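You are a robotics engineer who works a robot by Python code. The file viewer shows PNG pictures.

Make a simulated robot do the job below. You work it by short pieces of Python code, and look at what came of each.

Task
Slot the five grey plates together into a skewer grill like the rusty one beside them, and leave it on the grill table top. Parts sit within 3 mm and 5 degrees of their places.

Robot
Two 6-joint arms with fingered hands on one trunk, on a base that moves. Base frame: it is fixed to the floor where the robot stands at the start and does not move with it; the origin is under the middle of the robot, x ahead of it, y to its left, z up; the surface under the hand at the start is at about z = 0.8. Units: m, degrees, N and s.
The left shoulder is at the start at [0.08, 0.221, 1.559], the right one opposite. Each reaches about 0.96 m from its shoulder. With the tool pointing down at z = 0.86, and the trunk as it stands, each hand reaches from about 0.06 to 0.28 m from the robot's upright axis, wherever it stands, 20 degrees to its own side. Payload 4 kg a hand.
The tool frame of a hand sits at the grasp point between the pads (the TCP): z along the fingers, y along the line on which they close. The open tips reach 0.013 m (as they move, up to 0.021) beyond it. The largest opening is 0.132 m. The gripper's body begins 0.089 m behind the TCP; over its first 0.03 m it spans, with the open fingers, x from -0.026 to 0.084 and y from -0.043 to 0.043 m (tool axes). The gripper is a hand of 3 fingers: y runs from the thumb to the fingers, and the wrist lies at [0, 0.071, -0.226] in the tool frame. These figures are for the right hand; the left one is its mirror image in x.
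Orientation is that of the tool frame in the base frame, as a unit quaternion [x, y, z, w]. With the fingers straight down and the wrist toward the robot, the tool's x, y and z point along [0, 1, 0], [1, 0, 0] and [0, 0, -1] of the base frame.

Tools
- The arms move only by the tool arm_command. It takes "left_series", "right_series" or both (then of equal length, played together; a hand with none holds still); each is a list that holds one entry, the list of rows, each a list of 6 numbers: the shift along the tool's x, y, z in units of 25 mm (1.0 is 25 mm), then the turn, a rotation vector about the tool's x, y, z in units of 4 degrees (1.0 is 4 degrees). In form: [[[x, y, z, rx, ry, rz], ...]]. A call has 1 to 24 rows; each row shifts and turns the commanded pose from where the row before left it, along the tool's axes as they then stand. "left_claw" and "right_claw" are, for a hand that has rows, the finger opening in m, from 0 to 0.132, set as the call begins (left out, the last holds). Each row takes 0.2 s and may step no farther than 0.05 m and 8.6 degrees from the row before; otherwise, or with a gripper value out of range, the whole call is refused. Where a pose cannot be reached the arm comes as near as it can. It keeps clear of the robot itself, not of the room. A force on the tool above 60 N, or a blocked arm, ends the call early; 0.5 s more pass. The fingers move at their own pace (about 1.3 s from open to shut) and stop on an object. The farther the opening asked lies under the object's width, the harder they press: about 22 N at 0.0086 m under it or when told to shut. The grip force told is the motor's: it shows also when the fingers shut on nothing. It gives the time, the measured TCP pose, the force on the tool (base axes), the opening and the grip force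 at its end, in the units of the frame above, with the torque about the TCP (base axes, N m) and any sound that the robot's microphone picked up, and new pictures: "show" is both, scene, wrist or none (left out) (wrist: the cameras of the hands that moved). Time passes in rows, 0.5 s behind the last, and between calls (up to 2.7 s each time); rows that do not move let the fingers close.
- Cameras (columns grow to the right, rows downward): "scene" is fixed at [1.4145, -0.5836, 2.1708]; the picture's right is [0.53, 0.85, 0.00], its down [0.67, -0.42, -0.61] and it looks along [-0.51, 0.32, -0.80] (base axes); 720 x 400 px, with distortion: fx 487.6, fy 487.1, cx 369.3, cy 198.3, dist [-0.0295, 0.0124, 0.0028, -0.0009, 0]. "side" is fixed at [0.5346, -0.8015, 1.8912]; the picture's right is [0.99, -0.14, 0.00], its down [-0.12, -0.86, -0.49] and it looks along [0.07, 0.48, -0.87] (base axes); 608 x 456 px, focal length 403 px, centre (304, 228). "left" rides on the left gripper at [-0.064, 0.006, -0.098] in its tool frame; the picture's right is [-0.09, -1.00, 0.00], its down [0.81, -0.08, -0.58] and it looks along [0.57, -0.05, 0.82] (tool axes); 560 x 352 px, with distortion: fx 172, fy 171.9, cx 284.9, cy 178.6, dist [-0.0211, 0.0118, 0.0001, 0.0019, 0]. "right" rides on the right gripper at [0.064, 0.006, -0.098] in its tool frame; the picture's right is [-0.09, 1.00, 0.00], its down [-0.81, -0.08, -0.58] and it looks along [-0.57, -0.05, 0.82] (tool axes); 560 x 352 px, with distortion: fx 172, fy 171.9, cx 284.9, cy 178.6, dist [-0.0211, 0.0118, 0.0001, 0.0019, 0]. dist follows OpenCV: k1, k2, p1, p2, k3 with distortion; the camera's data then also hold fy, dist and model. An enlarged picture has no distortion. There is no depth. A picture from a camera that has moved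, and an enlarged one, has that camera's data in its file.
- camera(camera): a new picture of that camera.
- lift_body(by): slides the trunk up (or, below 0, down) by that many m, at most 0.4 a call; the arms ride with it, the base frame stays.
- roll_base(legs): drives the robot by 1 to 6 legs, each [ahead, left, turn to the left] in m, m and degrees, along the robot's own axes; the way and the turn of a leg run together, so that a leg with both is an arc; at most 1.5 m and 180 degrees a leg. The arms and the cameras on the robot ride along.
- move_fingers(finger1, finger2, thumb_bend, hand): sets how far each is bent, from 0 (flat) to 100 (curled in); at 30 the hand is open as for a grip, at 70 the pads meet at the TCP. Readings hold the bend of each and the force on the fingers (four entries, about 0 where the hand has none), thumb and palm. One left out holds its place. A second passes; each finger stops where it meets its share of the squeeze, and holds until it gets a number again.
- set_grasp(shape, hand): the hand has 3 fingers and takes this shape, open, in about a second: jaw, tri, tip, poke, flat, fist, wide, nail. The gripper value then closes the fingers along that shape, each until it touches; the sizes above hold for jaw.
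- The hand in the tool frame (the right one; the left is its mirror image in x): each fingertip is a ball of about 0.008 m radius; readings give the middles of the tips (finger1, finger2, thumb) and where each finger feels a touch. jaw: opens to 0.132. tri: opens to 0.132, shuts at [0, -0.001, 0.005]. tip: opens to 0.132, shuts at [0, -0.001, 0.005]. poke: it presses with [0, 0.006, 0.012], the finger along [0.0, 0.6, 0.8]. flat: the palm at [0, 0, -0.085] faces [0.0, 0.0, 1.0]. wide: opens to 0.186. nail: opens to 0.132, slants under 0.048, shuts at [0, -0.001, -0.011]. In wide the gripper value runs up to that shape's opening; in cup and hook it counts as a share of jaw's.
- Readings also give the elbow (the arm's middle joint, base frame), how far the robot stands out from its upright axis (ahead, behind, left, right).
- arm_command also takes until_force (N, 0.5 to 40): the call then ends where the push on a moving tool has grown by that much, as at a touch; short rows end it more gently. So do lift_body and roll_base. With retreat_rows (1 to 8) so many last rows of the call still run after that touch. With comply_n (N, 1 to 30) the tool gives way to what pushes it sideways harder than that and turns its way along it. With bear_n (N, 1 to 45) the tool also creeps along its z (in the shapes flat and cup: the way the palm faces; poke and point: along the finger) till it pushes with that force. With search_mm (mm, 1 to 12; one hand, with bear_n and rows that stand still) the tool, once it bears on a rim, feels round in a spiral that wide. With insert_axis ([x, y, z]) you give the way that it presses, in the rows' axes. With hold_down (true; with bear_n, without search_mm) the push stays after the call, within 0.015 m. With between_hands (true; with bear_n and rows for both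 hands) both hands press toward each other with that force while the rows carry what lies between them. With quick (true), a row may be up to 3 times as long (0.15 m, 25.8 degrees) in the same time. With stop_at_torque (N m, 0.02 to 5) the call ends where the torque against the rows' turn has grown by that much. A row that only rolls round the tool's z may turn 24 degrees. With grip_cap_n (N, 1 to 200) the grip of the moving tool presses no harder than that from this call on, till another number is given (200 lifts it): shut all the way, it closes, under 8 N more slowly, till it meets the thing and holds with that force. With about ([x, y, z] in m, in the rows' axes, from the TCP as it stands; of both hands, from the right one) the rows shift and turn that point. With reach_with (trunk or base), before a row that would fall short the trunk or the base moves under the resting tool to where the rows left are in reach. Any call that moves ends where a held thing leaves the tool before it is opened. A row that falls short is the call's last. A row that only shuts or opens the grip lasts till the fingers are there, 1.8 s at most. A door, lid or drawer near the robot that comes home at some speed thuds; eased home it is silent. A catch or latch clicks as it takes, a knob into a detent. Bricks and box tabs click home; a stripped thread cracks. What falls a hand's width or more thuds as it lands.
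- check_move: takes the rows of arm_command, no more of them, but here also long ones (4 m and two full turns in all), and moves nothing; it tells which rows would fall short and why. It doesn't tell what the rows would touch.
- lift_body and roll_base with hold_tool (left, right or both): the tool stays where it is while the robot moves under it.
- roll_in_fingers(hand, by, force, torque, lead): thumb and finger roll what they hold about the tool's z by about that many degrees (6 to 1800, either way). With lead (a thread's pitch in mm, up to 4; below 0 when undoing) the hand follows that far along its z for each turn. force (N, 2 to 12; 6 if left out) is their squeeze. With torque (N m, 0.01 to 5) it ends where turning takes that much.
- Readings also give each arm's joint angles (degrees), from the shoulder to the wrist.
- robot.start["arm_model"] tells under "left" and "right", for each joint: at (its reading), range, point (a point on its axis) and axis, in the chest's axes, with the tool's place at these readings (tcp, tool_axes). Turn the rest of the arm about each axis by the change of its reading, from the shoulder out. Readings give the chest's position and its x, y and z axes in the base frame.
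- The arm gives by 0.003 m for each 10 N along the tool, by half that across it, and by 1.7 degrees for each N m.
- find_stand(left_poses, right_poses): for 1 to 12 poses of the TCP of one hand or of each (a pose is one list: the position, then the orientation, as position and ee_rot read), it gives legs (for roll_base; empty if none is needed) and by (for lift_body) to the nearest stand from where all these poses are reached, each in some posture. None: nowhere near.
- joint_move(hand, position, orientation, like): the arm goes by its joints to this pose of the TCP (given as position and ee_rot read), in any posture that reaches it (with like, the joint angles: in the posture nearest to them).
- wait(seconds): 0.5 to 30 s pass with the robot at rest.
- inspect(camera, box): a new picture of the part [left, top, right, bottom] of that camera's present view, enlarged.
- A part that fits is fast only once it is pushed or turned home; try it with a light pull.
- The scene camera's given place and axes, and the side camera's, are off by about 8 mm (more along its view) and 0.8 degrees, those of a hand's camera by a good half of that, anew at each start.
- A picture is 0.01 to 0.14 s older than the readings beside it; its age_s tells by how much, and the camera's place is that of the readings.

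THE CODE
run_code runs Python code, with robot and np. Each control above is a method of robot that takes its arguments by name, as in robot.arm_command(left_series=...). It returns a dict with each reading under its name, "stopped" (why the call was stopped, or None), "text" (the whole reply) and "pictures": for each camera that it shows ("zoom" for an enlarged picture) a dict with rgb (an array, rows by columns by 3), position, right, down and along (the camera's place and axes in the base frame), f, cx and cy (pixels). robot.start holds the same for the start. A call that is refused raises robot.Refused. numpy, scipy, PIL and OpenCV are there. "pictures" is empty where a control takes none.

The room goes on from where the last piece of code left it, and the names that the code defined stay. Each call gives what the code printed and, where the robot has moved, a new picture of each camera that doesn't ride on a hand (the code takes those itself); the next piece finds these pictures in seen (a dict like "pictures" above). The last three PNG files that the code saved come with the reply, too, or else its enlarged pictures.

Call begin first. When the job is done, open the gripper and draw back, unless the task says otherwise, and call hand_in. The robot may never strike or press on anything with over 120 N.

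Request:
begin()

```text
The code runs in /workdir/runs/start0.
clock: 0.0
left_position: [0.5997, 0.2207, 0.9425]
left_ee_rot: [0.707, 0.707, 0.0, -0.001]
left_force: [0.3, -0.4, -0.1]
left_ft_torque: [0.02, -0.01, 0.0]
left_grip_width: 0.1317
left_finger_force: 0.1
left_shape: jaw
left_bend: [30.0, 30.0, 30.0]
left_finger forces: [0.0, 0.0, 0.0, 0.0, 0.0, 0.1]
left_fingertips: [[-0.0118, 0.0738, 0.0046], [0.012, 0.0741, 0.0048], [0.0002, -0.0747, 0.0044]]
left_joint angles: [0.0, 38.7, 0.0, 37.4, 0.0, -115.9, 0.0]
left_elbow: [0.3426, 0.22, 1.2887]
right_position: [0.601, -0.2209, 0.9424]
right_ee_rot: [0.707, 0.707, -0.001, -0.001]
right_force: [0.9, 0.1, 0.1]
right_ft_torque: [0.0, 0.0, 0.0]
right_grip_width: 0.132
right_finger_force: 0.0
right_shape: jaw
right_bend: [30.0, 30.0, 30.0]
right_finger forces: [0.1, 0.1, 0.1, 0.0, 0.1, 0.0]
right_fingertips: [[0.0116, 0.074, 0.0055], [-0.0123, 0.0741, 0.0047], [0.0001, -0.0757, 0.0039]]
right_joint angles: [0.0, 38.8, 0.0, 37.1, 0.0, -115.8, 0.0]
right_elbow: [0.3443, -0.2204, 1.2914]
trunk travel left (down, up): [-0.811, 0.029]
robot x, y, heading: [0.004, -0.0005, -0.2]
stands out: [0.726, 0.29, 0.293, 0.293]
chest position: [0.0052, 0.0013, 1.5582]
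chest axes: [[1.0, 0.0, -0.0036], [0.0, 1.0, 0.0], [0.0036, 0.0, 1.0]]
at 0 s; pictures: scene, side
```

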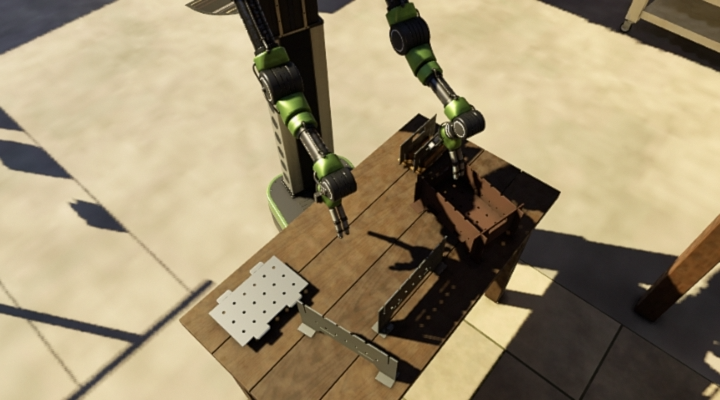

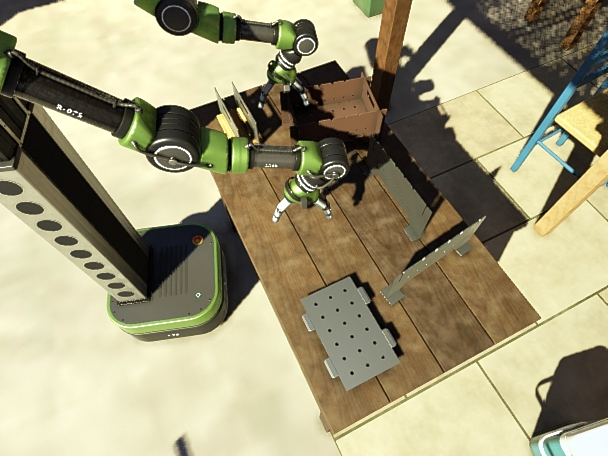

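```python
from PIL import Image
import cv2
print(robot.start.keys())
print(robot.start['arm_model'])
def save(p,name):
    Image.fromarray(np.asarray(p['rgb']).astype(np.uint8)).save(name)
r=robot.inspect(camera='side',box=[200,50,400,170]); save(r['pictures']['zoom'],'a.png'); print(r['text']); print({k:v for k,v in r['pictures']['zoom'].items() if k!='rgb'}, r['pictures']['zoom']['rgb'].shape)
r=robot.inspect(camera='side',box=[340,130,520,320]); save(r['pictures']['zoom'],'b.png')
r=robot.inspect(camera='side',box=[280,260,420,400]); save(r['pictures']['zoom'],'c.png')
```

```text
dict_keys(['stopped', 'text', 'clock', 'left_position', 'left_ee_rot', 'left_force', 'left_ft_torque', 'left_grip_width', 'left_finger_force', 'left_shape', 'left_bend', 'left_finger forces', 'left_fingertips', 'left_joint angles', 'left_elbow', 'right_position', 'right_ee_rot', 'right_force', 'right_ft_torque', 'right_grip_width', 'right_finger_force', 'right_shape', 'right_bend', 'right_finger forces', 'right_fingertips', 'right_joint angles', 'right_elbow', 'trunk travel left (down, up)', 'robot x, y, heading', 'stands out', 'chest position', 'chest axes', 'pictures', 'arm_model'])
{'left': {'at': [0.01, 38.69, 0.0, 37.42, 0.02, -115.94, 0.04], 'range': [[-107.0, 107.0], [-66.0, 124.0], [0.0, 0.0], [2.0, 147.0], [-164.0, 164.0], [-115.0, 115.0], [-172.0, 172.0]], 'point': [[0.074, 0.2208, 0.104], [0.0744, 0.2208, 0.0004], [0.1451, 0.2209, -0.0871], [0.3394, 0.2209, -0.2676], [0.4368, 0.2209, -0.3304], [0.6627, 0.2209, -0.3854], [0.6181, 0.2209, -0.4393]], 'axis': [[-0.0036, 0.0, 1.0], [0.0002, -1.0, 0.0], [0.0, 0.0, 0.0], [0.0002, -1.0, 0.0], [-0.9716, -0.0002, 0.2365], [0.0002, -1.0, 0.0003], [0.6377, 0.0004, 0.7703]], 'slides': [False, False, False, False, False, False, False], 'tcp':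 [0.5935, 0.2209, -0.6114], 'tool_axes': [[-0.0007, 1.0, 0.0001], [1.0, 0.0007, 0.0066], [0.0066, 0.0001, -1.0]]}, 'right': {'at': [0.0, 38.83, 0.0, 37.1, 0.0, -115.8, 0.0], 'range': [[-107.0, 107.0], [-66.0, 124.0], [0.0, 0.0], [2.0, 147.0], [-164.0, 164.0], [-115.0, 115.0], [-172.0, 172.0]], 'point': [[0.074, -0.2208, 0.104], [0.0744, -0.2208, 0.0004], [0.1453, -0.2208, -0.087], [0.3401, -0.2208, -0.267], [0.4372, -0.2208, -0.33], [0.663, -0.2208, -0.3857], [0.6183, -0.2208, -0.4396]], 'axis': [[0.0036, 0.0, -1.0], [0.0, -1.0, 0.0], [0.0, 0.0, 0.0], [0.0, -1.0, 0.0], [0.9709, 0.0, -0.2395], [0.0, -1.0, 0.0001], [-0.6382, -0.0001, -0.7698]], 'slides': [False, False, False, False, False, False, False], 'tcp': [0.5937, -0.2208, -0.6118], 'tool_axes': [[0.0, 1.0, -0.0001], [1.0, 0.0, 0.0059], [0.0059, -0.0001, -1.0]]}}
3.04 times; it has an f, cx and cy of its own
{'position': array([ 0.5346, -0.8015,  1.8912]), 'right': array([ 0.9903, -0.1389,  0.    ]), 'down': array([-0.1211, -0.8635, -0.4895]), 'along': array([ 0.068 ,  0.4848, -0.872 ]), 'f': 1224.7, 'cx': 316.2, 'cy': 586.7, 'age_s': 0.048} (456, 608, 3)
at 0 s; pictures: a.png, b.png, c.png
```

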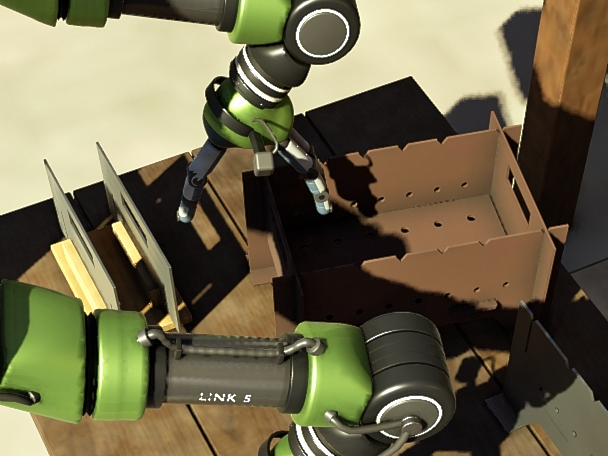

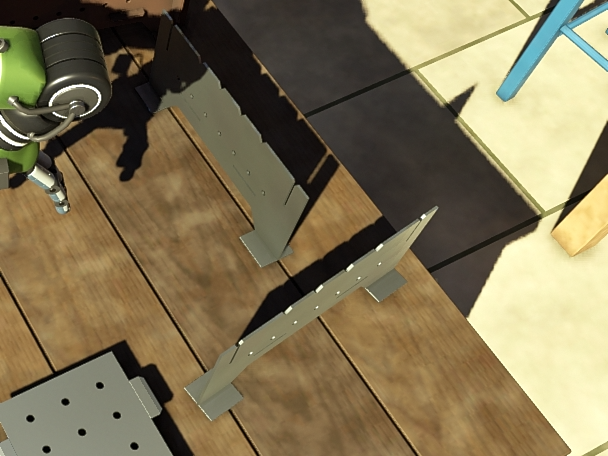

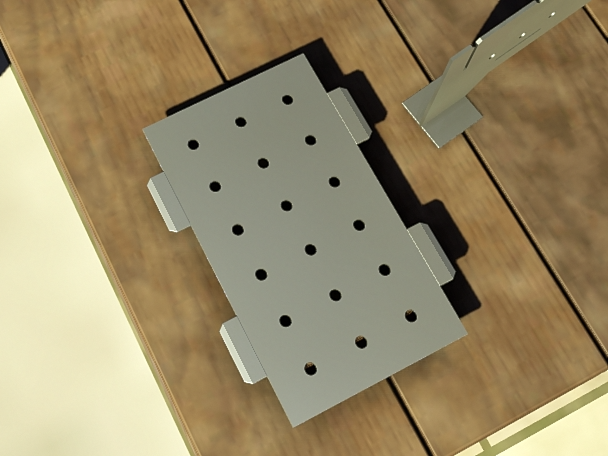

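```python
r=robot.inspect(camera='scene',box=[385,100,565,270]); save(r['pictures']['zoom'],'a.png')
r=robot.inspect(camera='scene',box=[280,225,470,400]); save(r['pictures']['zoom'],'b.png')
r=robot.inspect(camera='scene',box=[190,245,330,360]); save(r['pictures']['zoom'],'c.png')
```

```text
at 0 s; pictures: a.png, b.png, c.png
```

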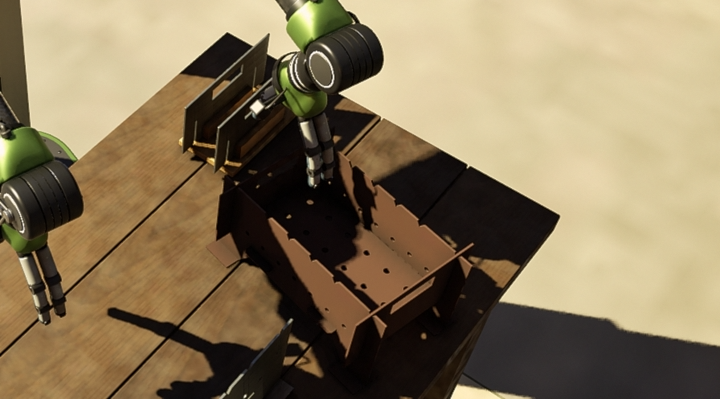

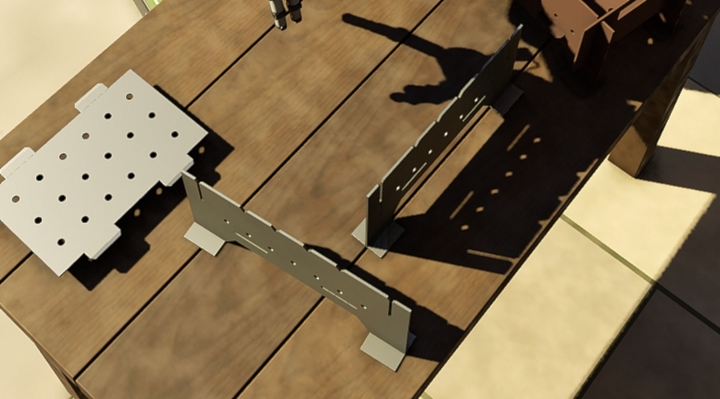

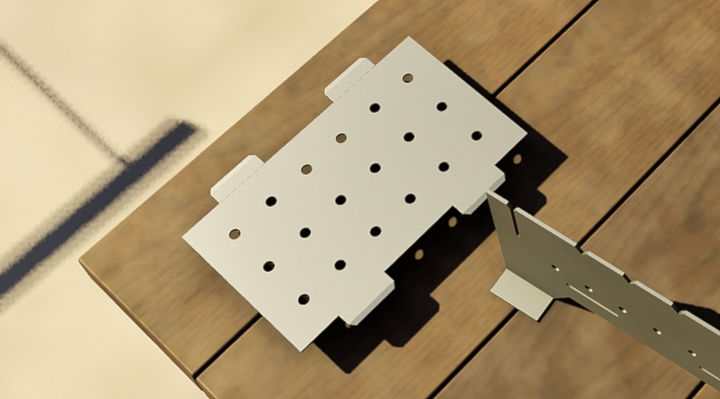

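```python
r=robot.camera(camera='left'); save(r['pictures']['left'],'a.png'); print({k:v for k,v in r['pictures']['left'].items() if k!='rgb'})
r=robot.camera(camera='right'); save(r['pictures']['right'],'b.png'); print({k:v for k,v in r['pictures']['right'].items() if k!='rgb'})
```

```text
{'position': array([0.6069, 0.1568, 1.0399]), 'right': array([-9.956e-01, -9.370e-02,  8.000e-04]), 'down': array([-0.0762,  0.8147,  0.5748]), 'along': array([-0.0545,  0.5723, -0.8183]), 'f': 172.0, 'cx': 284.9, 'cy': 178.6, 'fy': 171.9, 'dist': array([-0.0211,  0.0118,  0.0001,  0.0019,  0.    ]), 'model': 'radial', 'age_s': 0.046}
{'position': array([ 0.6056, -0.1584,  1.041 ]), 'right': array([ 0.9957, -0.0929, -0.001 ]), 'down': array([-0.0753, -0.814 ,  0.576 ]), 'along': array([-0.0543, -0.5734, -0.8175]), 'f': 172.0, 'cx': 284.9, 'cy': 178.6, 'fy': 171.9, 'dist': array([-0.0211,  0.0118,  0.0001,  0.0019,  0.    ]), 'model': 'radial', 'age_s': 0.033}
at 0 s; pictures: a.png, b.png
```

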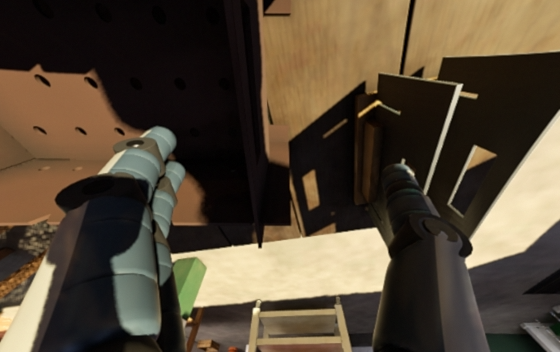

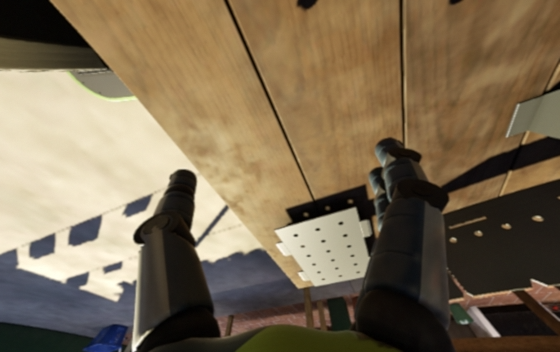

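```python
import numpy as np
from scipy.spatial.transform import Rotation as Rot
def ray(p,u,v):
    if 'dist' in p and p['dist'] is not None:
        K=np.array([[p['f'],0,p['cx']],[0,p.get('fy',p['f']),p['cy']],[0,0,1]],float)
        xy=cv2.undistortPoints(np.array([[[u,v]]],float),K,np.array(p['dist'],float))[0,0]
    else:
        xy=np.array([(u-p['cx'])/p['f'],(v-p['cy'])/p.get('fy',p['f'])])
    d=np.array(p['right'])*xy[0]+np.array(p['down'])*xy[1]+np.array(p['along'])
    return np.array(p['position'],float),d/np.linalg.norm(d)
def onz(p,u,v,z):
    o,d=ray(p,u,v); return o+d*(z-o[2])/d[2]
def proj(p,X):
    X=np.atleast_2d(np.array(X,float))-p['position']
    c=np.stack([X@p['right'],X@p['down'],X@p['along']],1)
    x=c[:,0]/c[:,2];y=c[:,1]/c[:,2]
    if 'dist' in p and p['dist'] is not None:
        k1,k2,p1,p2,k3=p['dist']; r2=x*x+y*y; g=1+k1*r2+k2*r2**2+k3*r2**3
        x,y=x*g+2*p1*x*y+p2*(r2+2*x*x), y*g+p1*(r2+2*y*y)+2*p2*x*y
    return np.stack([x*p['f']+p['cx'],y*p.get('fy',p['f'])+p['cy']],1)
def tri(obs):
    A=np.zeros((3,3));b=np.zeros(3);rs=[]
    for p,u,v in obs:
        o,d=ray(p,u,v);M=np.eye(3)-np.outer(d,d);A+=M;b+=M@o;rs.append((o,M))
    X=np.linalg.solve(A,b)
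    return X,[round(1000*np.linalg.norm(M@(X-o)),1) for o,M in rs]
Z={}
def zoom(cam,box,name,scale=1):
    r=robot.inspect(camera=cam,box=[int(b) for b in box]); p=r['pictures']['zoom']; Z[name]=p
    im=np.asarray(p['rgb']).astype(np.uint8)
    if scale!=1: im=cv2.resize(im,None,fx=scale,fy=scale,interpolation=cv2.INTER_CUBIC)
    Image.fromarray(im).save(name+'.png'); return p
np.set_printoptions(precision=4,suppress=True,linewidth=150)
zoom('scene',[290,290,410,390],'s1')
zoom('scene',[360,235,480,340],'s2')
zoom('side',[360,130,460,250],'s3')
```

```text
at 0 s; pictures: s1.png, s2.png, s3.png
```

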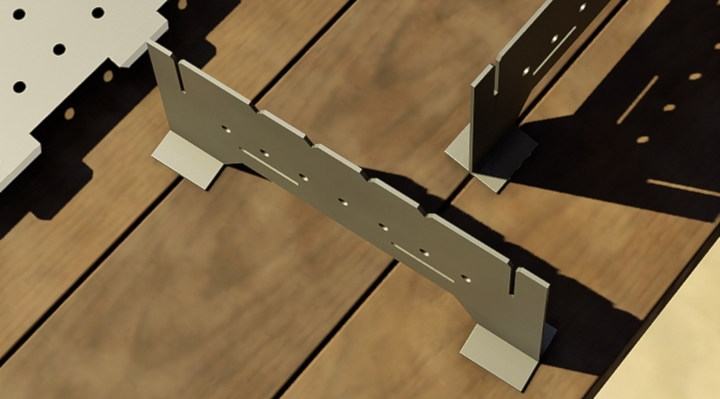

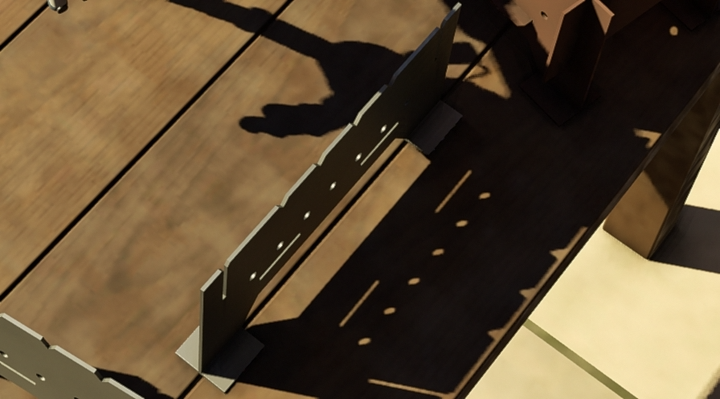

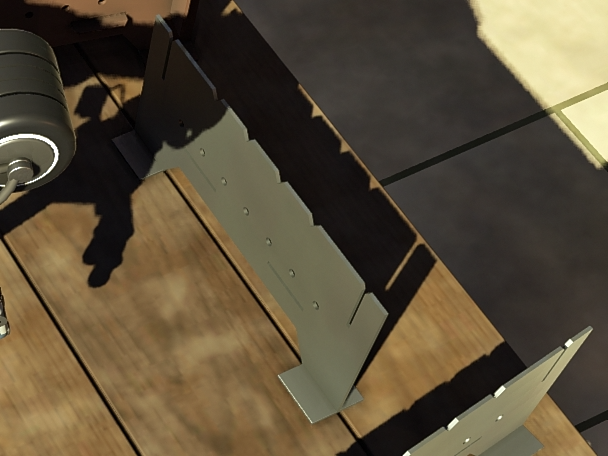

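```python
print('A near top',tri([(Z['s2'],204,290),(Z['s3'],386,314)]))
print('A far top',tri([(Z['s2'],459,5),(Z['s3'],160,18)]))
print('A foot corner',tri([(Z['s2'],176,354),(Z['s3'],312,422)]))
print('A foot corner',tri([(Z['s2'],225,391),(Z['s3'],361,398)]))
zoom('side',[375,205,495,315],'s4')
zoom('side',[205,75,305,155],'s5')
zoom('scene',[385,105,465,180],'s6')
```

```text
A near top (array([ 0.9619, -0.2731,  0.9459]), [np.float64(3.4), np.float64(3.4)])
A far top (array([0.8641, 0.0298, 0.9411]), [np.float64(2.6), np.float64(2.6)])
A foot corner (array([ 0.94  , -0.2819,  0.7982]), [np.float64(2.9), np.float64(2.9)])
A foot corner (array([ 0.9852, -0.266 ,  0.7984]), [np.float64(3.1), np.float64(3.1)])
at 0 s; pictures: s4.png, s5.png, s6.png
```

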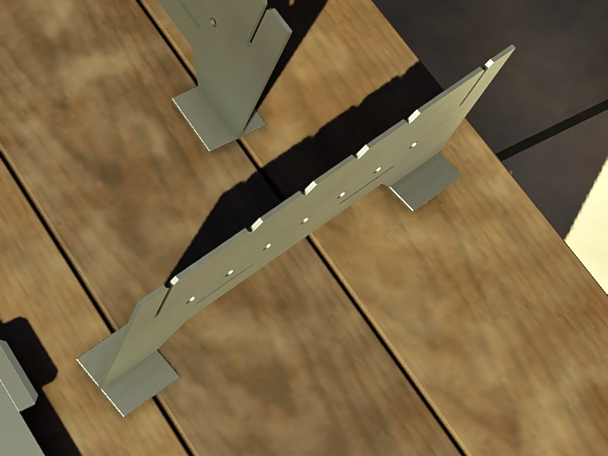

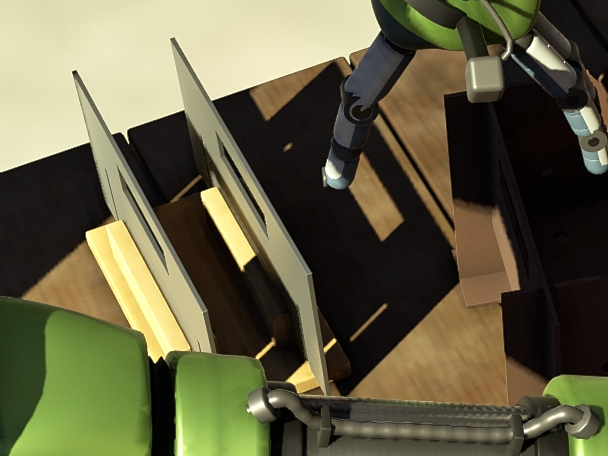

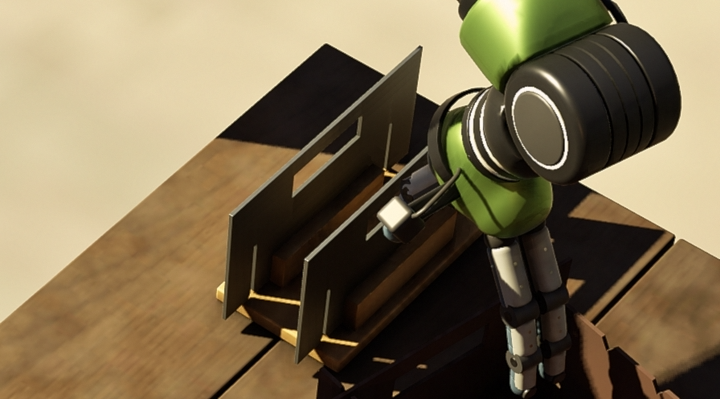

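```python
print('B left top',tri([(Z['s1'],150,42),(Z['s4'],139,300)]))
print('B right top',tri([(Z['s1'],549,285),(Z['s4'],514,46)]))
zoom('side',[295,270,405,395],'f1')
zoom('scene',[200,250,320,355],'f2')
zoom('side',[275,65,395,155],'m1')
```

```text
B left top (array([ 0.8158, -0.4446,  0.9437]), [np.float64(3.5), np.float64(3.5)])
B right top (array([ 1.1017, -0.3074,  0.9519]), [np.float64(3.6), np.float64(3.6)])
at 0 s; pictures: f1.png, f2.png, m1.png
```

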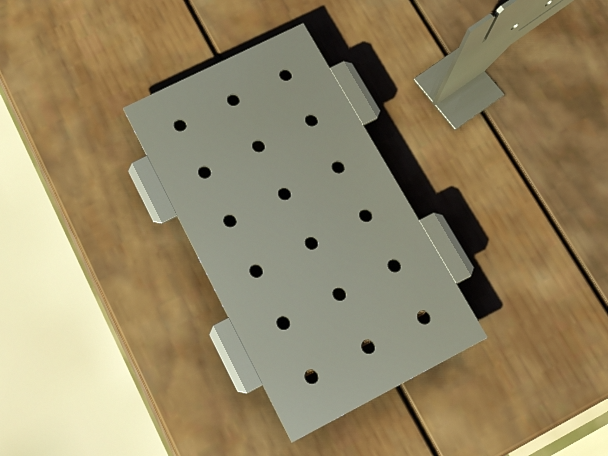

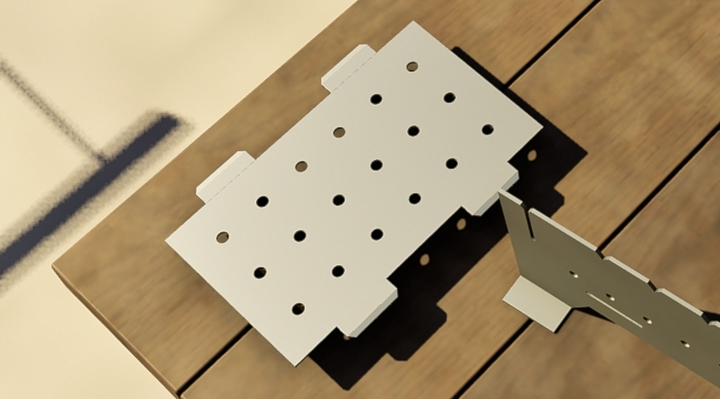

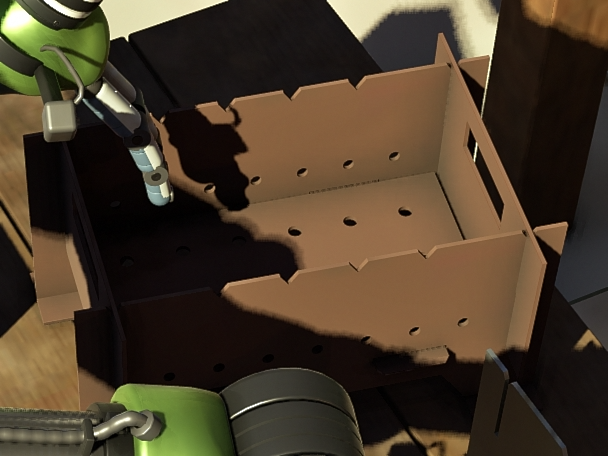

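```python
f1,f2=Z['f1'],Z['f2']
C=[tri([(f1,123,108),(f2,413,21)]),tri([(f1,304,24),(f2,543,126)]),tri([(f1,486,337),(f2,295,365)]),tri([(f1,293,442),(f2,165,240)])]
for c in C: print(c)
P=np.array([c[0] for c in C]); print([np.linalg.norm(P[i]-P[(i+1)%4]) for i in range(4)])
for a,b in [((180,125),(412,66)),((285,75),(487,129)),((423,317),(298,309)),((311,377),(222,237))]:
    print('hole',tri([(f1,*a),(f2,*b)]))
# tabs
z=P[:,2].mean()
for uv in [(146,156),(177,216),(228,319),(262,385),(129,169),(160,222),(210,330),(243,392)]: print(uv,onz(f1,*uv,z))
s1=Z['s1'];s4=Z['s4']
print('slot',tri([(s1,242,149),(s4,199,302)]),tri([(s1,298,184),(s4,252,265)]),tri([(s1,393,244),(s4,340,203)]),tri([(s1,454,282),(s4,393,166)]))
print('foot',tri([(s1,152,155),(s4,123,416)]),tri([(s1,206,190),(s4,179,377)]),tri([(s1,460,352),(s4,413,211)]),tri([(s1,523,391),(s4,462,174)]))
print('topslot',tri([(s1,184,92),(s4,157,316)]),tri([(s1,511,294),(s4,462,104)]))
```

```text
(array([ 0.5752, -0.424 ,  0.8174]), [np.float64(5.1), np.float64(5.1)])
(array([ 0.7242, -0.3776,  0.8233]), [np.float64(5.3), np.float64(5.3)])
(array([ 0.8037, -0.6274,  0.8278]), [np.float64(6.1), np.float64(6.1)])
(array([ 0.657 , -0.6749,  0.8257]), [np.float64(7.1), np.float64(7.1)])
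[np.float64(0.15619447952846388), np.float64(0.2621308472251939), np.float64(0.15420457955692007), np.float64(0.2640036430979346)]
hole (array([ 0.6159, -0.4439,  0.8203]), [np.float64(5.4), np.float64(5.4)])
hole (array([ 0.7018, -0.4169,  0.8223]), [np.float64(5.0), np.float64(5.0)])
hole (array([ 0.7637, -0.608 ,  0.8261]), [np.float64(5.8), np.float64(5.8)])
hole (array([ 0.6776, -0.6358,  0.8247]), [np.float64(6.5), np.float64(6.5)])
(146, 156) [ 0.5884 -0.4706  0.8235]
(177, 216) [ 0.6044 -0.5182  0.8235]
(228, 319) [ 0.6289 -0.5954  0.8235]
(262, 385) [ 0.6447 -0.6424  0.8235]
(129, 169) [ 0.5745 -0.4786  0.8235]
(160, 222) [ 0.5915 -0.5208  0.8235]
(210, 330) [ 0.6151 -0.6011  0.8235]
(243, 392) [ 0.6309 -0.6451  0.8235]
slot (array([ 0.8812, -0.4173,  0.8548]), [np.float64(4.7), np.float64(4.7)]) (array([ 0.9242, -0.3959,  0.8536]), [np.float64(4.6), np.float64(4.6)]) (array([ 0.9965, -0.3609,  0.8555]), [np.float64(3.8), np.float64(3.8)]) (array([ 1.0412, -0.3393,  0.8566]), [np.float64(3.6), np.float64(3.6)])
foot (array([ 0.827 , -0.4693,  0.7979]), [np.float64(5.3), np.float64(5.3)]) (array([ 0.8719, -0.4477,  0.798 ]), [np.float64(5.2), np.float64(5.2)]) (array([ 1.0696, -0.3522,  0.8038]), [np.float64(4.1), np.float64(4.1)]) (array([ 1.1144, -0.3293,  0.8044]), [np.float64(3.6), np.float64(3.6)])
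topslot (array([ 0.8389, -0.4371,  0.8942]), [np.float64(4.8), np.float64(4.8)]) (array([ 1.0805, -0.3204,  0.9019]), [np.float64(3.6), np.float64(3.6)])
at 0 s; pictures: none, as the robot has not moved
```

```python
from scipy.optimize import least_squares
AM=robot.start['arm_model']
S={k:v for k,v in robot.start.items()}
def upd(r):
    for k,v in r.items():
        if k not in('pictures',): S[k]=v
    return r
def pose(h): return np.array(S[h+'_position'],float),Rot.from_quat(S[h+'_ee_rot']).as_matrix()
def fk(h,q,pts=False):
    m=AM[h];R=np.eye(3);t=np.zeros(3);P=[]
    for i in range(7):
        a=np.array(m['axis'][i]);p=np.array(m['point'][i])
        P.append(R@p+t)
        if np.linalg.norm(a)<.5: continue
        Ri=Rot.from_rotvec(a/np.linalg.norm(a)*np.radians(q[i]-m['at'][i])).as_matrix()
        t=R@(p-Ri@p)+t;R=R@Ri
    T=R@np.array(m['tcp'])+t;RT=R@np.array(m['tool_axes']).T
    return (T,RT,np.array(P)) if pts else (T,RT)
IDX=[0,1,3,4,5,6]
def ik(h,p,R,chest=None,q0=None,n=12):
    # chest=(x,y,z,heading deg)
    if chest is None: c=np.array(S['chest position']);Rc=np.array(S['chest axes']).T
    else: c=np.array(chest[:3]);Rc=Rot.from_euler('z',chest[3],degrees=True).as_matrix()
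    pl=Rc.T@(np.array(p)-c);Rl=Rc.T@R
    rg=np.array(AM[h]['range'])[IDX];out=[]
    def f(x):
        q=np.zeros(7);q[IDX]=x;T,RT=fk(h,q)
        return np.r_[(T-pl)*5,Rot.from_matrix(RT@Rl.T).as_rotvec()]
    rs=np.random.RandomState(0)
    st=[np.clip(np.array(q0)[IDX],rg[:,0]+.1,rg[:,1]-.1)] if q0 is not None else [rs.uniform(rg[:,0],rg[:,1])*0.8+0.1*(rg[:,0]+rg[:,1]) for _ in range(n)]
    for x0 in st:
        s=least_squares(f,x0,bounds=(rg[:,0],rg[:,1]),x_scale=50,max_nfev=60)
        if np.linalg.norm(s.fun)<3e-3:
            q=np.zeros(7);q[IDX]=s.x
            if not any(np.abs(q-o).max()<2 for o in out): out.append(q)
    return [np.round(o,1) for o in out]
def Rzy(z,y):
    z=np.array(z,float);z/=np.linalg.norm(z);y=np.array(y,float);y-=z*(y@z);y/=np.linalg.norm(y)
    return np.stack([np.cross(y,z),y,z],1)
print(fk('right',S['right_joint angles']))
ps=robot.camera(camera='side')['pictures']['side'];pc=robot.camera(camera='scene')['pictures']['scene']
print('table corners',onz(ps,333,434,.798),onz(ps,540,317,.798),onz(ps,335,61,.798),onz(pc,180,320,.798),onz(pc,418,114,.798),onz(pc,560,191,.798))
print('rusty top corners',tri([(Z['m1'],443,34),(pc,385+473/720*306-63*0+0,0)]) if 0 else '')
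m1=Z['m1']
for uv in [(450,66),(525,232),(118,303),(62,138)]: print(onz(m1,*uv,0.945))
print('ends',tri([(Z['s5'],75,72),(Z['s6'],419,47)]),tri([(Z['s5'],206,310),(Z['s6'],232,215)]),tri([(Z['s5'],309,274),(Z['s6'],306,260)]))
for y in [(1,0,0),(-1,0,0),(0,1,0),(0,-1,0)]:
    print(y,ik('right',[0.7,-0.25,0.95],Rzy([0,0,-1],y)))
```

```text
(array([ 0.5934, -0.2208, -0.6121]), array([[-0.    ,  1.    ,  0.0054],
       [ 1.    ,  0.    , -0.0001],
       [-0.0001,  0.0054, -1.    ]]))
table corners [ 0.61   -0.7691  0.798 ] [ 1.2276 -0.5643  0.798 ] [0.8522 0.5579 0.798 ] [ 0.6146 -0.7502  0.798 ] [0.2632 0.3691 0.798 ] [0.8609 0.5712 0.798 ]
rusty top corners 
[0.8914 0.2762 0.945 ]
[0.9064 0.1197 0.945 ]
[0.6423 0.0957 0.945 ]
[0.6251 0.2445 0.945 ]
ends (array([0.3789, 0.3622, 0.8925]), [np.float64(0.9), np.float64(0.9)]) (array([0.4478, 0.1523, 0.8955]), [np.float64(1.6), np.float64(1.6)]) (array([0.509 , 0.1704, 0.8969]), [np.float64(1.5), np.float64(1.5)])
(1, 0, 0) []
(-1, 0, 0) []
(0, 1, 0) []
(0, -1, 0) []
at 0 s; pictures: none, as the robot has not moved
```

```python
import time
def jac(h,q):
    m=AM[h];R=np.eye(3);t=np.zeros(3);ax=[];P=[]
    for i in IDX:
        a=np.array(m['axis'][i]);a=a/np.linalg.norm(a);p=np.array(m['point'][i])
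        P.append(R@p+t);ax.append(R@a)
        th=np.radians(q[i]-m['at'][i]);K=np.array([[0,-a[2],a[1]],[a[2],0,-a[0]],[-a[1],a[0],0]])
        Ri=np.eye(3)+np.sin(th)*K+(1-np.cos(th))*K@K
        t=R@(p-Ri@p)+t;R=R@Ri
    T=R@np.array(m['tcp'])+t;RT=R@np.array(m['tool_axes']).T
    ax=np.array(ax);P=np.array(P)
    return T,RT,np.vstack([np.cross(ax,T-P).T,ax.T])
def ik(h,p,R,chest=None,q0=None,n=16):
    if chest is None: c=np.array(S['chest position']);Rc=np.array(S['chest axes']).T
    else: c=np.array(chest[:3]);Rc=Rot.from_euler('z',chest[3],degrees=True).as_matrix()
    pl=Rc.T@(np.array(p)-c);Rl=Rc.T@R
    rg=np.array(AM[h]['range'])[IDX];out=[];rs=np.random.RandomState(0)
    st=[np.array(q0,float)[IDX]] if q0 is not None else [rs.uniform(rg[:,0],rg[:,1])*0.8+0.1*(rg[:,0]+rg[:,1]) for _ in range(n)]
    for x in st:
        q=np.zeros(7);q[IDX]=x
        for it in range(40):
            T,RT,J=jac(h,q);e=np.r_[(pl-T)*3,cv2.Rodrigues(Rl@RT.T)[0].ravel()];J[:3]*=3
            if np.linalg.norm(e)<1e-3:break
            d=J.T@np.linalg.solve(J@J.T+1e-3*np.eye(6),e);d*=min(1,0.6/np.abs(d).max())
            q[IDX]+=np.degrees(d)
        q=(q+180)%360-180
        if np.linalg.norm(e)<3e-3 and (q[IDX]>=rg[:,0]).all() and (q[IDX]<=rg[:,1]).all() and not any(np.abs(q-o).max()<3 for o in out): out.append(q)
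    return [np.round(o,0) for o in out]
t=time.time()
for y in [(1,0,0),(-1,0,0),(0,1,0),(0,-1,0),(-1,1,0),(-1,-1,0)]:
    print(y,ik('right',[0.7,-0.25,0.95],Rzy([0,0,-1],y)),ik('right',[0.7,-0.25,0.95],Rzy([0,0,-1],y),chest=(0,0,1.3,0)))
print(time.time()-t)
print(robot.check_move(right_series=[[[0,4,0,0,0,0],[0,0,0,0,0,22.5]]])['text'])
```

```text
(1, 0, 0) [] []
(-1, 0, 0) [] []
(0, 1, 0) [] [array([  -4.,   47.,    0.,   67.,  -43., -111., -103.]), array([ -4.,  47.,   0.,  67., 137., 111.,  77.])]
(0, -1, 0) [] [array([   9.,   48.,    0.,   65.,   44., -113.,   99.]), array([   9.,   48.,    0.,   65., -136.,  113.,  -81.])]
(-1, 1, 0) [array([  -2.,   34.,    0.,   47.,  -34.,  -56., -120.]), array([ -2.,  34.,   0.,  47., 146.,  56.,  60.])] [array([  -2.,   38.,    0.,   83.,  -28.,  -91., -141.]), array([ -2.,  38.,   0.,  83., 152.,  91.,  39.])]
(-1, -1, 0) [array([  8.,  35.,   0.,  45.,  37., -59., 113.]), array([   8.,   35.,    0.,   45., -143.,   59.,  -67.])] [array([  8.,  39.,   0.,  81.,  31., -93., 137.]), array([   8.,   39.,    0.,   81., -149.,   93.,  -43.])]
1.7212655544281006
right hand would fall short: row 1, 2 (row 1: the arm is stretched; short by 0.082 m and 0.0 degrees; the last pose is in reach with the trunk moved by -0.15 m; with reach_with the robot looks for a place from which the rows are in reach)
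right fingertips at the last pose, as now bent (base frame): [[0.71, -0.295, 0.939], [0.686, -0.295, 0.939], [0.698, -0.146, 0.94]]
at 0 s; pictures: scene, side
```

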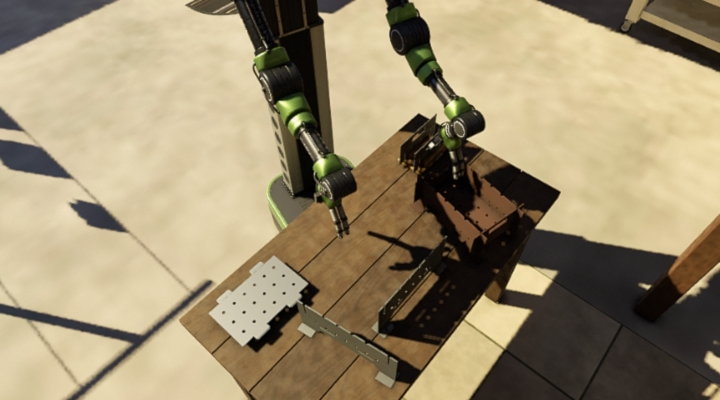

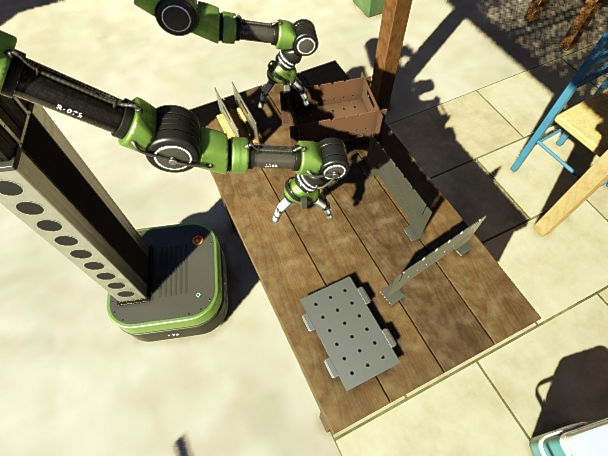

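```python
CMD={}
def rows_for(p0,R0,p1,R1,n):
    rv=Rot.from_matrix(R0.T@R1).as_rotvec();rows=[];Rk=R0
    for k in range(n):
        rows.append(list(Rk.T@(p1-p0)/n/0.025)+list(np.degrees(rv)/n/4))
        Rk=Rk@Rot.from_rotvec(rv/n).as_matrix()
    return [[float(x) for x in r] for r in rows]
def brief(h):
    p,R=pose(h)
    print(h,'p',p,'z',R[:,2],'y',R[:,1],'F',S[h+'_force'],'T',S[h+'_ft_torque'],'w',S[h+'_grip_width'],'gf',S[h+'_finger_force'],'q',S[h+'_joint angles'])
def move(h,p=None,R=None,d=None,step=0.03,astep=6,claw=None,nmin=1,quiet=False,**kw):
    p0,R0=pose(h)
    p1=p0.copy() if p is None else np.array(p,float)
    if d is not None: p1=p1+np.array(d,float)
    R1=R0 if R is None else R
    ang=np.degrees(np.linalg.norm(Rot.from_matrix(R0.T@R1).as_rotvec()))
    n=int(max(nmin,np.ceil(np.linalg.norm(p1-p0)/step),np.ceil(ang/astep)))
    rows=rows_for(p0,R0,p1,R1,n)
    for i in range(0,n,24):
        a={h+'_series':[rows[i:i+24]]}
        if claw is not None: a[h+'_claw']=float(claw)
        r=upd(robot.arm_command(**a,**kw))
        if r['stopped']: print('STOPPED',r['stopped']);break
    p2,R2=pose(h)
    if not quiet:
        brief(h);print('  err mm',(p2-p1)*1000,'deg',np.degrees(Rot.from_matrix(R2@R1.T).as_rotvec()), '|', r['text'][-200:].replace('\n',' ') if r['stopped'] else '')
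    return r
def grip(h,w,n=1,**kw):
    r=upd(robot.arm_command(**{h+'_series':[[[0]*6]*n],h+'_claw':float(w)},**kw));brief(h);print('  bend',S[h+'_bend'],'ff',S[h+'_finger forces'],'tips',S[h+'_fingertips'],r['stopped']);return r
def shot(cam,name=None,scale=1):
    p=robot.camera(camera=cam)['pictures'][cam];name=name or cam;Z[name]=p
    im=np.asarray(p['rgb']).astype(np.uint8)
    if scale!=1: im=cv2.resize(im,None,fx=scale,fy=scale,interpolation=cv2.INTER_CUBIC)
    Image.fromarray(im).save(name+'.png');return p
r=grip('right',0.004);print(r['text'])
zoom('side',[260,150,350,235],'h1');shot('right')
```

```text
right p [ 0.6007 -0.2207  0.942 ] z [-0.0028  0.     -1.    ] y [ 1.      0.     -0.0028] F [0.2, -0.3, -0.9] T [-0.02, 0.0, -0.03] w 0.0037 gf 0.1 q [0.0, 38.9, 0.0, 36.9, 0.0, -115.8, 0.0]
  bend [70.0, 70.0, 69.0] ff [0.1, 0.0, 0.0, 0.1, 0.0, 0.0] tips [[0.0114, 0.0094, 0.0047], [-0.0118, 0.0095, 0.0052], [0.0002, -0.0101, 0.0032]] None
clock: 5.7
left_position: [0.5999, 0.2206, 0.9427]
left_ee_rot: [0.707, 0.707, 0.0, -0.001]
left_force: [0.1, -0.2, -0.7]
left_mean force: [-0.03, 0.03, 0.04]
left_ft_torque: [0.01, 0.01, -0.02]
left_grip_width: 0.1317
left_finger_force: 0.0
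left_shape: jaw
left_bend: [30.0, 30.0, 30.0]
left_finger forces: [0.1, 0.0, 0.1, 0.1, 0.0, 0.1]
left_fingertips: [[-0.0118, 0.0738, 0.0046], [0.012, 0.0741, 0.0048], [0.0002, -0.0747, 0.0044]]
left_joint angles: [0.0, 38.8, 0.0, 37.2, 0.0, -115.9, 0.0]
left_elbow: [0.3434, 0.2228, 1.2904]
right_position: [0.6007, -0.2207, 0.942]
right_ee_rot: [0.707, 0.707, -0.001, -0.001]
right_force: [0.2, -0.3, -0.9]
right_mean force: [0.02, -0.01, 0.08]
right_ft_torque: [-0.02, 0.0, -0.03]
right_grip_width: 0.0037
right_finger_force: 0.1
right_shape: jaw
right_bend: [70.0, 70.0, 69.0]
right_finger forces: [0.1, 0.0, 0.0, 0.1, 0.0, 0.0]
right_fingertips: [[0.0114, 0.0094, 0.0047], [-0.0118, 0.0095, 0.0052], [0.0002, -0.0101, 0.0032]]
right_joint angles: [0.0, 38.9, 0.0, 36.9, 0.0, -115.8, 0.0]
right_elbow: [0.3452, -0.2206, 1.294]
right joints allow a turn about the tool's z of: [170.0, -170.0]
trunk travel left (down, up): [-0.811, 0.029]
robot x, y, heading: [0.004, -0.0005, -0.2]
stands out: [0.726, 0.29, 0.292, 0.293]
chest position: [0.0052, 0.0013, 1.5582]
chest axes: [[1.0, 0.0, -0.0036], [0.0, 1.0, 0.0], [0.0036, 0.0, 1.0]]
at 6 s; pictures: scene, side, h1.png, right.png
```

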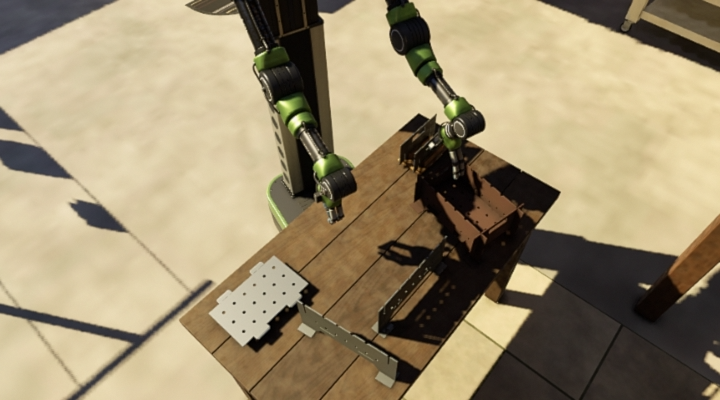

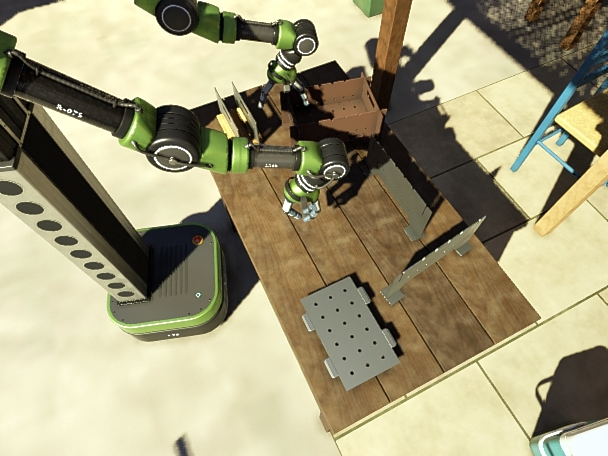

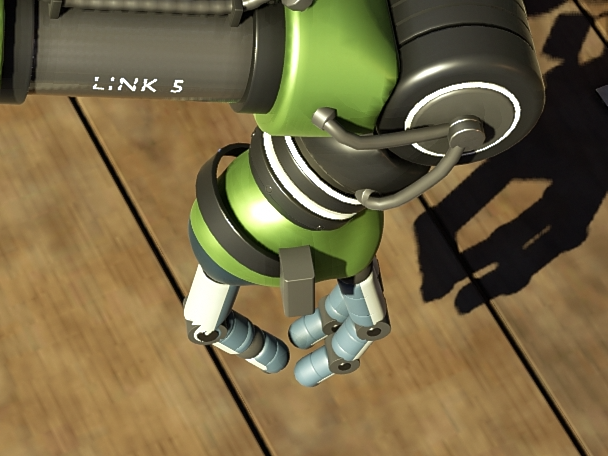

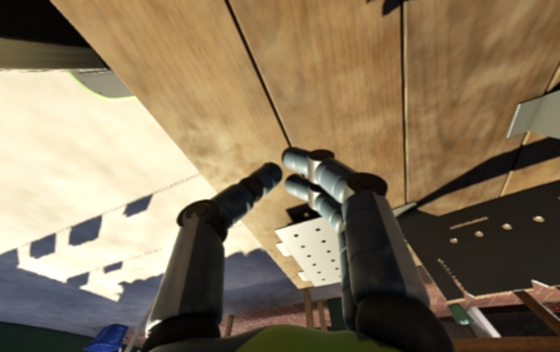

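```python
def rz(a): return Rot.from_euler('z',a,degrees=True).as_matrix()
def rax(ax,a): ax=np.array(ax,float); return Rot.from_rotvec(ax/np.linalg.norm(ax)*np.radians(a)).as_matrix()
for h in('left','right'):
    p,R=pose(h)
    for dz,a in((0.03,8),(0.06,16),(0.15,40)):
        print(h,dz,ik(h,p+[0,0,dz],rax([0,1,0],-a)@R,q0=S[h+'_joint angles']))
p,R=pose('left')
rows=rows_for(p,R,p+[0,0,0.15],rax([0,1,0],-40)@R,8)
print(robot.check_move(left_series=[rows],right_series=[rows])['text'])
```

```text
left 0.03 []
left 0.06 []
left 0.15 []
right 0.03 []
right 0.06 []
right 0.15 []
left hand would fall short: row 1, 2, 3, 4, 5, 6, 7, 8 (row 1: joint 5 at its end (1 is at the shoulder); short by 0.019 m and 5.0 degrees; no clear posture reaches the last pose from here; it does with the base 0.0 m ahead and 0.1 to the left; it does with the tool turned by [8.0, -11.0, 7.0] degrees about the base axes; with reach_with the robot looks for a place from which the rows are in reach)
right hand would fall short: row 1, 2, 3, 4, 5, 6, 7, 8 (row 1: joint 5 at its end (1 is at the shoulder); short by 0.019 m and 5.0 degrees; no clear posture reaches the last pose from here; it does with the base 0.0 m ahead and 0.1 to the left; it does with the tool turned by [8.0, -11.0, 7.0] degrees about the base axes; with reach_with the robot looks for a place from which the rows are in reach)
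left fingertips at the last pose, as now bent (base frame): [[0.658, 0.209, 1.138], [0.658, 0.233, 1.138], [0.543, 0.221, 1.043]]
right fingertips at the last pose, as now bent (base frame): [[0.608, -0.209, 1.096], [0.608, -0.233, 1.096], [0.593, -0.221, 1.085]]
at 6 s; pictures: scene, side
```

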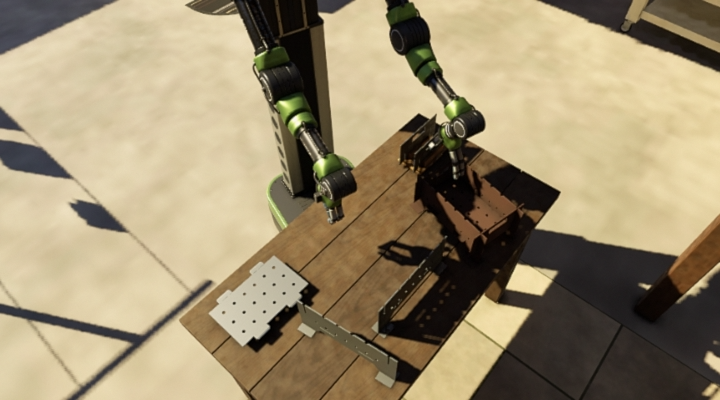

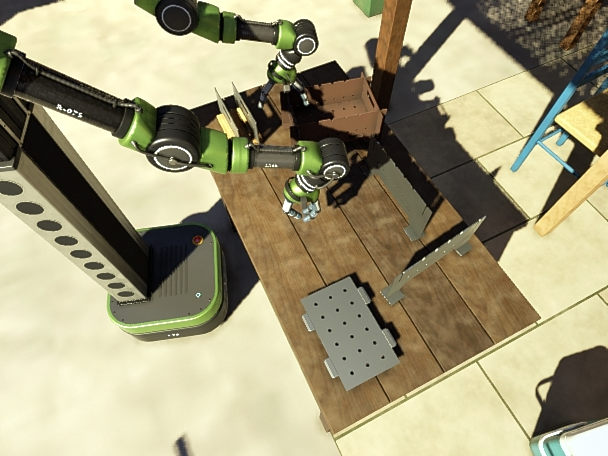

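```python
def fkw(h,q,pts=False):
    c=np.array(S['chest position']);Rc=np.array(S['chest axes']).T
    u,_,vt=np.linalg.svd(Rc);Rc=u@vt
    o=fk(h,q,True);r=(Rc@o[0]+c,Rc@o[1])
    return r+(o[2]@Rc.T+c,) if pts else r
def jposes(h,q1,n=None,step=0.04,astep=7):
    q0=np.array(S[h+'_joint angles']);q1=np.array(q1,float)
    if n is None:
        L=[fkw(h,q0+(q1-q0)*t) for t in np.linspace(0,1,21)]
        n=int(np.ceil(20*max(max(np.linalg.norm(L[i+1][0]-L[i][0])/step,np.degrees(np.linalg.norm(Rot.from_matrix(L[i][1].T@L[i+1][1]).as_rotvec()))/astep) for i in range(20))))
        n=max(n,1)
    return [fkw(h,q0+(q1-q0)*t) for t in np.linspace(0,1,n+1)]
def play(P,**kw):
    # P: {hand:[poses incl. start]}
    rows={h:[rows_for(*L[i],*L[i+1],1)[0] for i in range(len(L)-1)] for h,L in P.items()}
    n=max(len(v) for v in rows.values())
    for h in rows: rows[h]+=[[0.]*6]*(n-len(rows[h]))
    for i in range(0,n,24):
        r=upd(robot.arm_command(**{h+'_series':[rows[h][i:i+24]] for h in rows},**kw))
        if r['stopped']: print('STOPPED',r['stopped']);break
    for h in rows: brief(h)
    return r
r=upd(robot.lift_body(by=0.025));print(r['stopped'],S['chest position'])
P={h:jposes(h,[0,55,0,40,0,-105,0]) for h in('left','right')}
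print([p for p,_ in P['left']])
play(P);
```

```text
None [0.0064, -0.0008, 1.5815]
[array([0.5977, 0.22  , 0.969 ]), array([0.6265, 0.22  , 0.9877]), array([0.6546, 0.22  , 1.0079]), array([0.682 , 0.22  , 1.0296]), array([0.7086, 0.22  , 1.0527]), array([0.7343, 0.22  , 1.0772]), array([0.759 , 0.22  , 1.1031]), array([0.7827, 0.22  , 1.1303]), array([0.8052, 0.22  , 1.1587])]
left p [0.804  0.2215 1.16  ] z [ 0.5     0.0007 -0.866 ] y [0.866  0.0027 0.5   ] F [0.5, 1.2, -0.1] T [0.01, -0.02, -0.01] w 0.1317 gf 0.1 q [0.1, 52.9, 0.0, 44.5, 0.0, -107.1, 0.0]
right p [ 0.81   -0.2241  1.1596] z [ 0.5    0.    -0.866] y [0.866 0.    0.5  ] F [0.4, -0.2, 0.9] T [0.01, 0.03, -0.02] w 0.0043 gf 0.1 q [0.3, 54.6, 0.0, 41.3, 0.0, -105.6, -0.3]
at 10 s; pictures: scene, side
```

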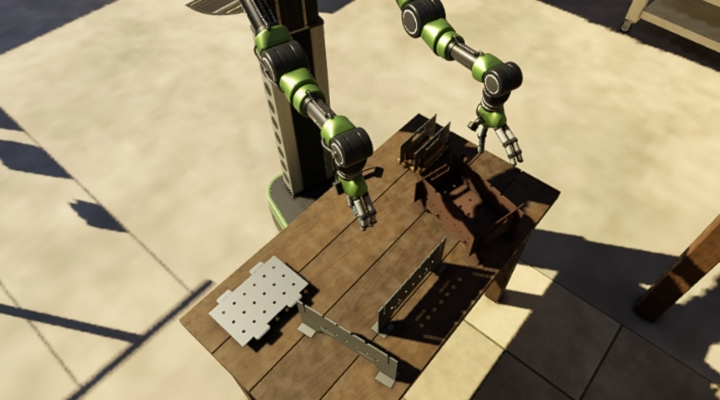

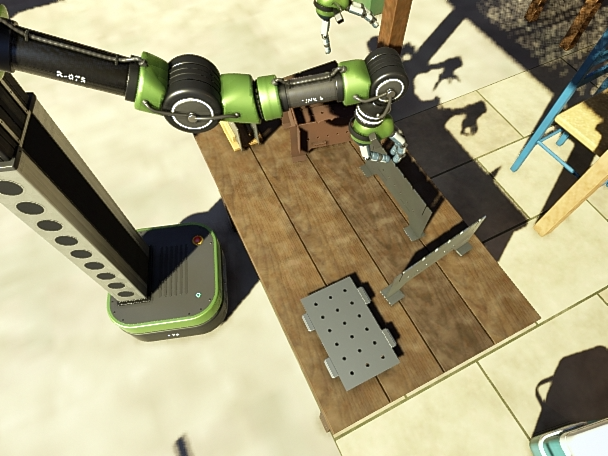

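```python
TH=17.8;O=np.array([0.612,-0.76,0.798]);RT_=rz(TH);V=RT_[:,0];U=RT_[:,1];UP=np.array([0,0,1.])
def W(v,u,h): return O+RT_@np.array([v,u,h])
def Tf(p): return (np.array(p)-O)@RT_
def RW(z,y): return RT_@Rzy(z,y)
def Rfloor(h,t):
    s=1 if h=='right' else -1;t=np.radians(t)
    return RW([0,s*np.cos(t),-np.sin(t)],[0,s*np.sin(t),np.cos(t)])
def stance(v,u,z,dth=0): return (*W(v,u,0)[:2],z,TH+dth)
def best(h,p,R,ch):
    s=ik(h,p,R,chest=ch,n=10);return [list(map(int,q[IDX])) for q in s]
for ch in [(-0.35,0.40,1.45),(-0.35,0.40,1.35),(-0.28,0.40,1.45)]:
    c=stance(*ch);print(ch)
    print(' pickR',best('right',W(0.11,0.082,0.024),Rfloor('right',40),c))
    print(' pickL',best('left',W(0.18,0.318,0.024),Rfloor('left',40),c))
    print(' insR',best('right',W(0.215,0.352,0.055),Rfloor('right',40),c))
    print(' insL',best('left',W(0.285,0.588,0.055),Rfloor('left',40),c))
    for y in(1,-1):
        print(' side',y,best('left',W(0.17,0.47,0.11),RW([0,0,-1],[y,0,0]),c),best('left',W(0.08,0.72,0.11),RW([0,0,-1],[y,0,0]),c))
    for y in(1,-1):
        print(' end',y,best('left',W(0.25,0.604,0.19),RW([0,0,-1],[0,y,0]),c),best('left',W(0.25,0.336,0.19),RW([0,0,-1],[0,y,0]),c))
print(Tf([0.3789,0.3622,0.8925]),Tf([0.4478,0.1523,0.8955]),Tf([0.509,0.1704,0.8969]))
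print(onz(ps,228,280,0.3),onz(ps,222,240,0.3),onz(ps,215,325,0.3),onz(ps,108,310,0.3))
```

```text
(-0.35, 0.4, 1.45)
 pickR [[30, 11, 74, 9, -90, -121]]
 pickL [[-21, 18, 63, 10, -78, -70]]
 insR [[-5, 18, 69, 10, -86, -85]]
 insL [[10, 34, 44, 10, -80, -102]]
 side 1 [] []
 side -1 [[-22, 4, 101, -15, -68, -157]] [[19, -12, 118, 13, -68, 160]]
 end 1 [[6, 25, 85, 43, -109, 99], [6, 25, 85, -137, 109, -81]] [[-22, 31, 75, 37, -89, 118], [-22, 31, 75, -143, 89, -62]]
 end -1 [[-9, 26, 84, -43, -111, -96], [-9, 26, 84, 137, 111, 84]] []
(-0.35, 0.4, 1.35)
 pickR [[30, 10, 92, 9, -107, -118]]
 pickL [[-21, 17, 83, 9, -96, -68]]
 insR [[-5, 18, 86, 10, -103, -82]]
 insL [[10, 31, 66, 10, -99, -98]]
 side 1 [] []
 side -1 [[-22, 8, 113, -14, -84, -161]] [[19, -6, 130, 12, -86, 164]]
 end 1 [] [[-22, 36, 84, 37, -100, 126], [-22, 36, 84, -143, 100, -54]]
 end -1 [] []
(-0.28, 0.4, 1.45)
 pickR [[36, 1, 86, 8, -93, -126]]
 pickL [[-25, 7, 79, 9, -82, -66]]
 insR [[-6, 6, 85, 10, -90, -84]]
 insL [[11, 19, 67, 10, -89, -101]]
 side 1 [] []
 side -1 [[-26, -6, 112, -18, -70, -153], [-26, -6, 112, 162, 70, 27]] [[25, -22, 126, 17, -68, 154], [25, -22, 126, -163, 68, -26]]
 end 1 [[7, 15, 101, 44, -114, 103], [7, 15, 101, -136, 114, -77]] [[-25, 21, 91, 36, -93, 123], [-25, 21, 91, -144, 93, -57]]
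 end -1 [] []
[0.1211 1.1397 0.0945] [0.1225 0.9188 0.0975] [0.1863 0.9173 0.0989]
[ 0.3059 -0.1217  0.3   ] [0.2884 0.0732 0.3   ] [ 0.2454 -0.307   0.3   ] [-0.1834 -0.1847  0.3   ]
at 10 s; pictures: none, as the robot has not moved
```

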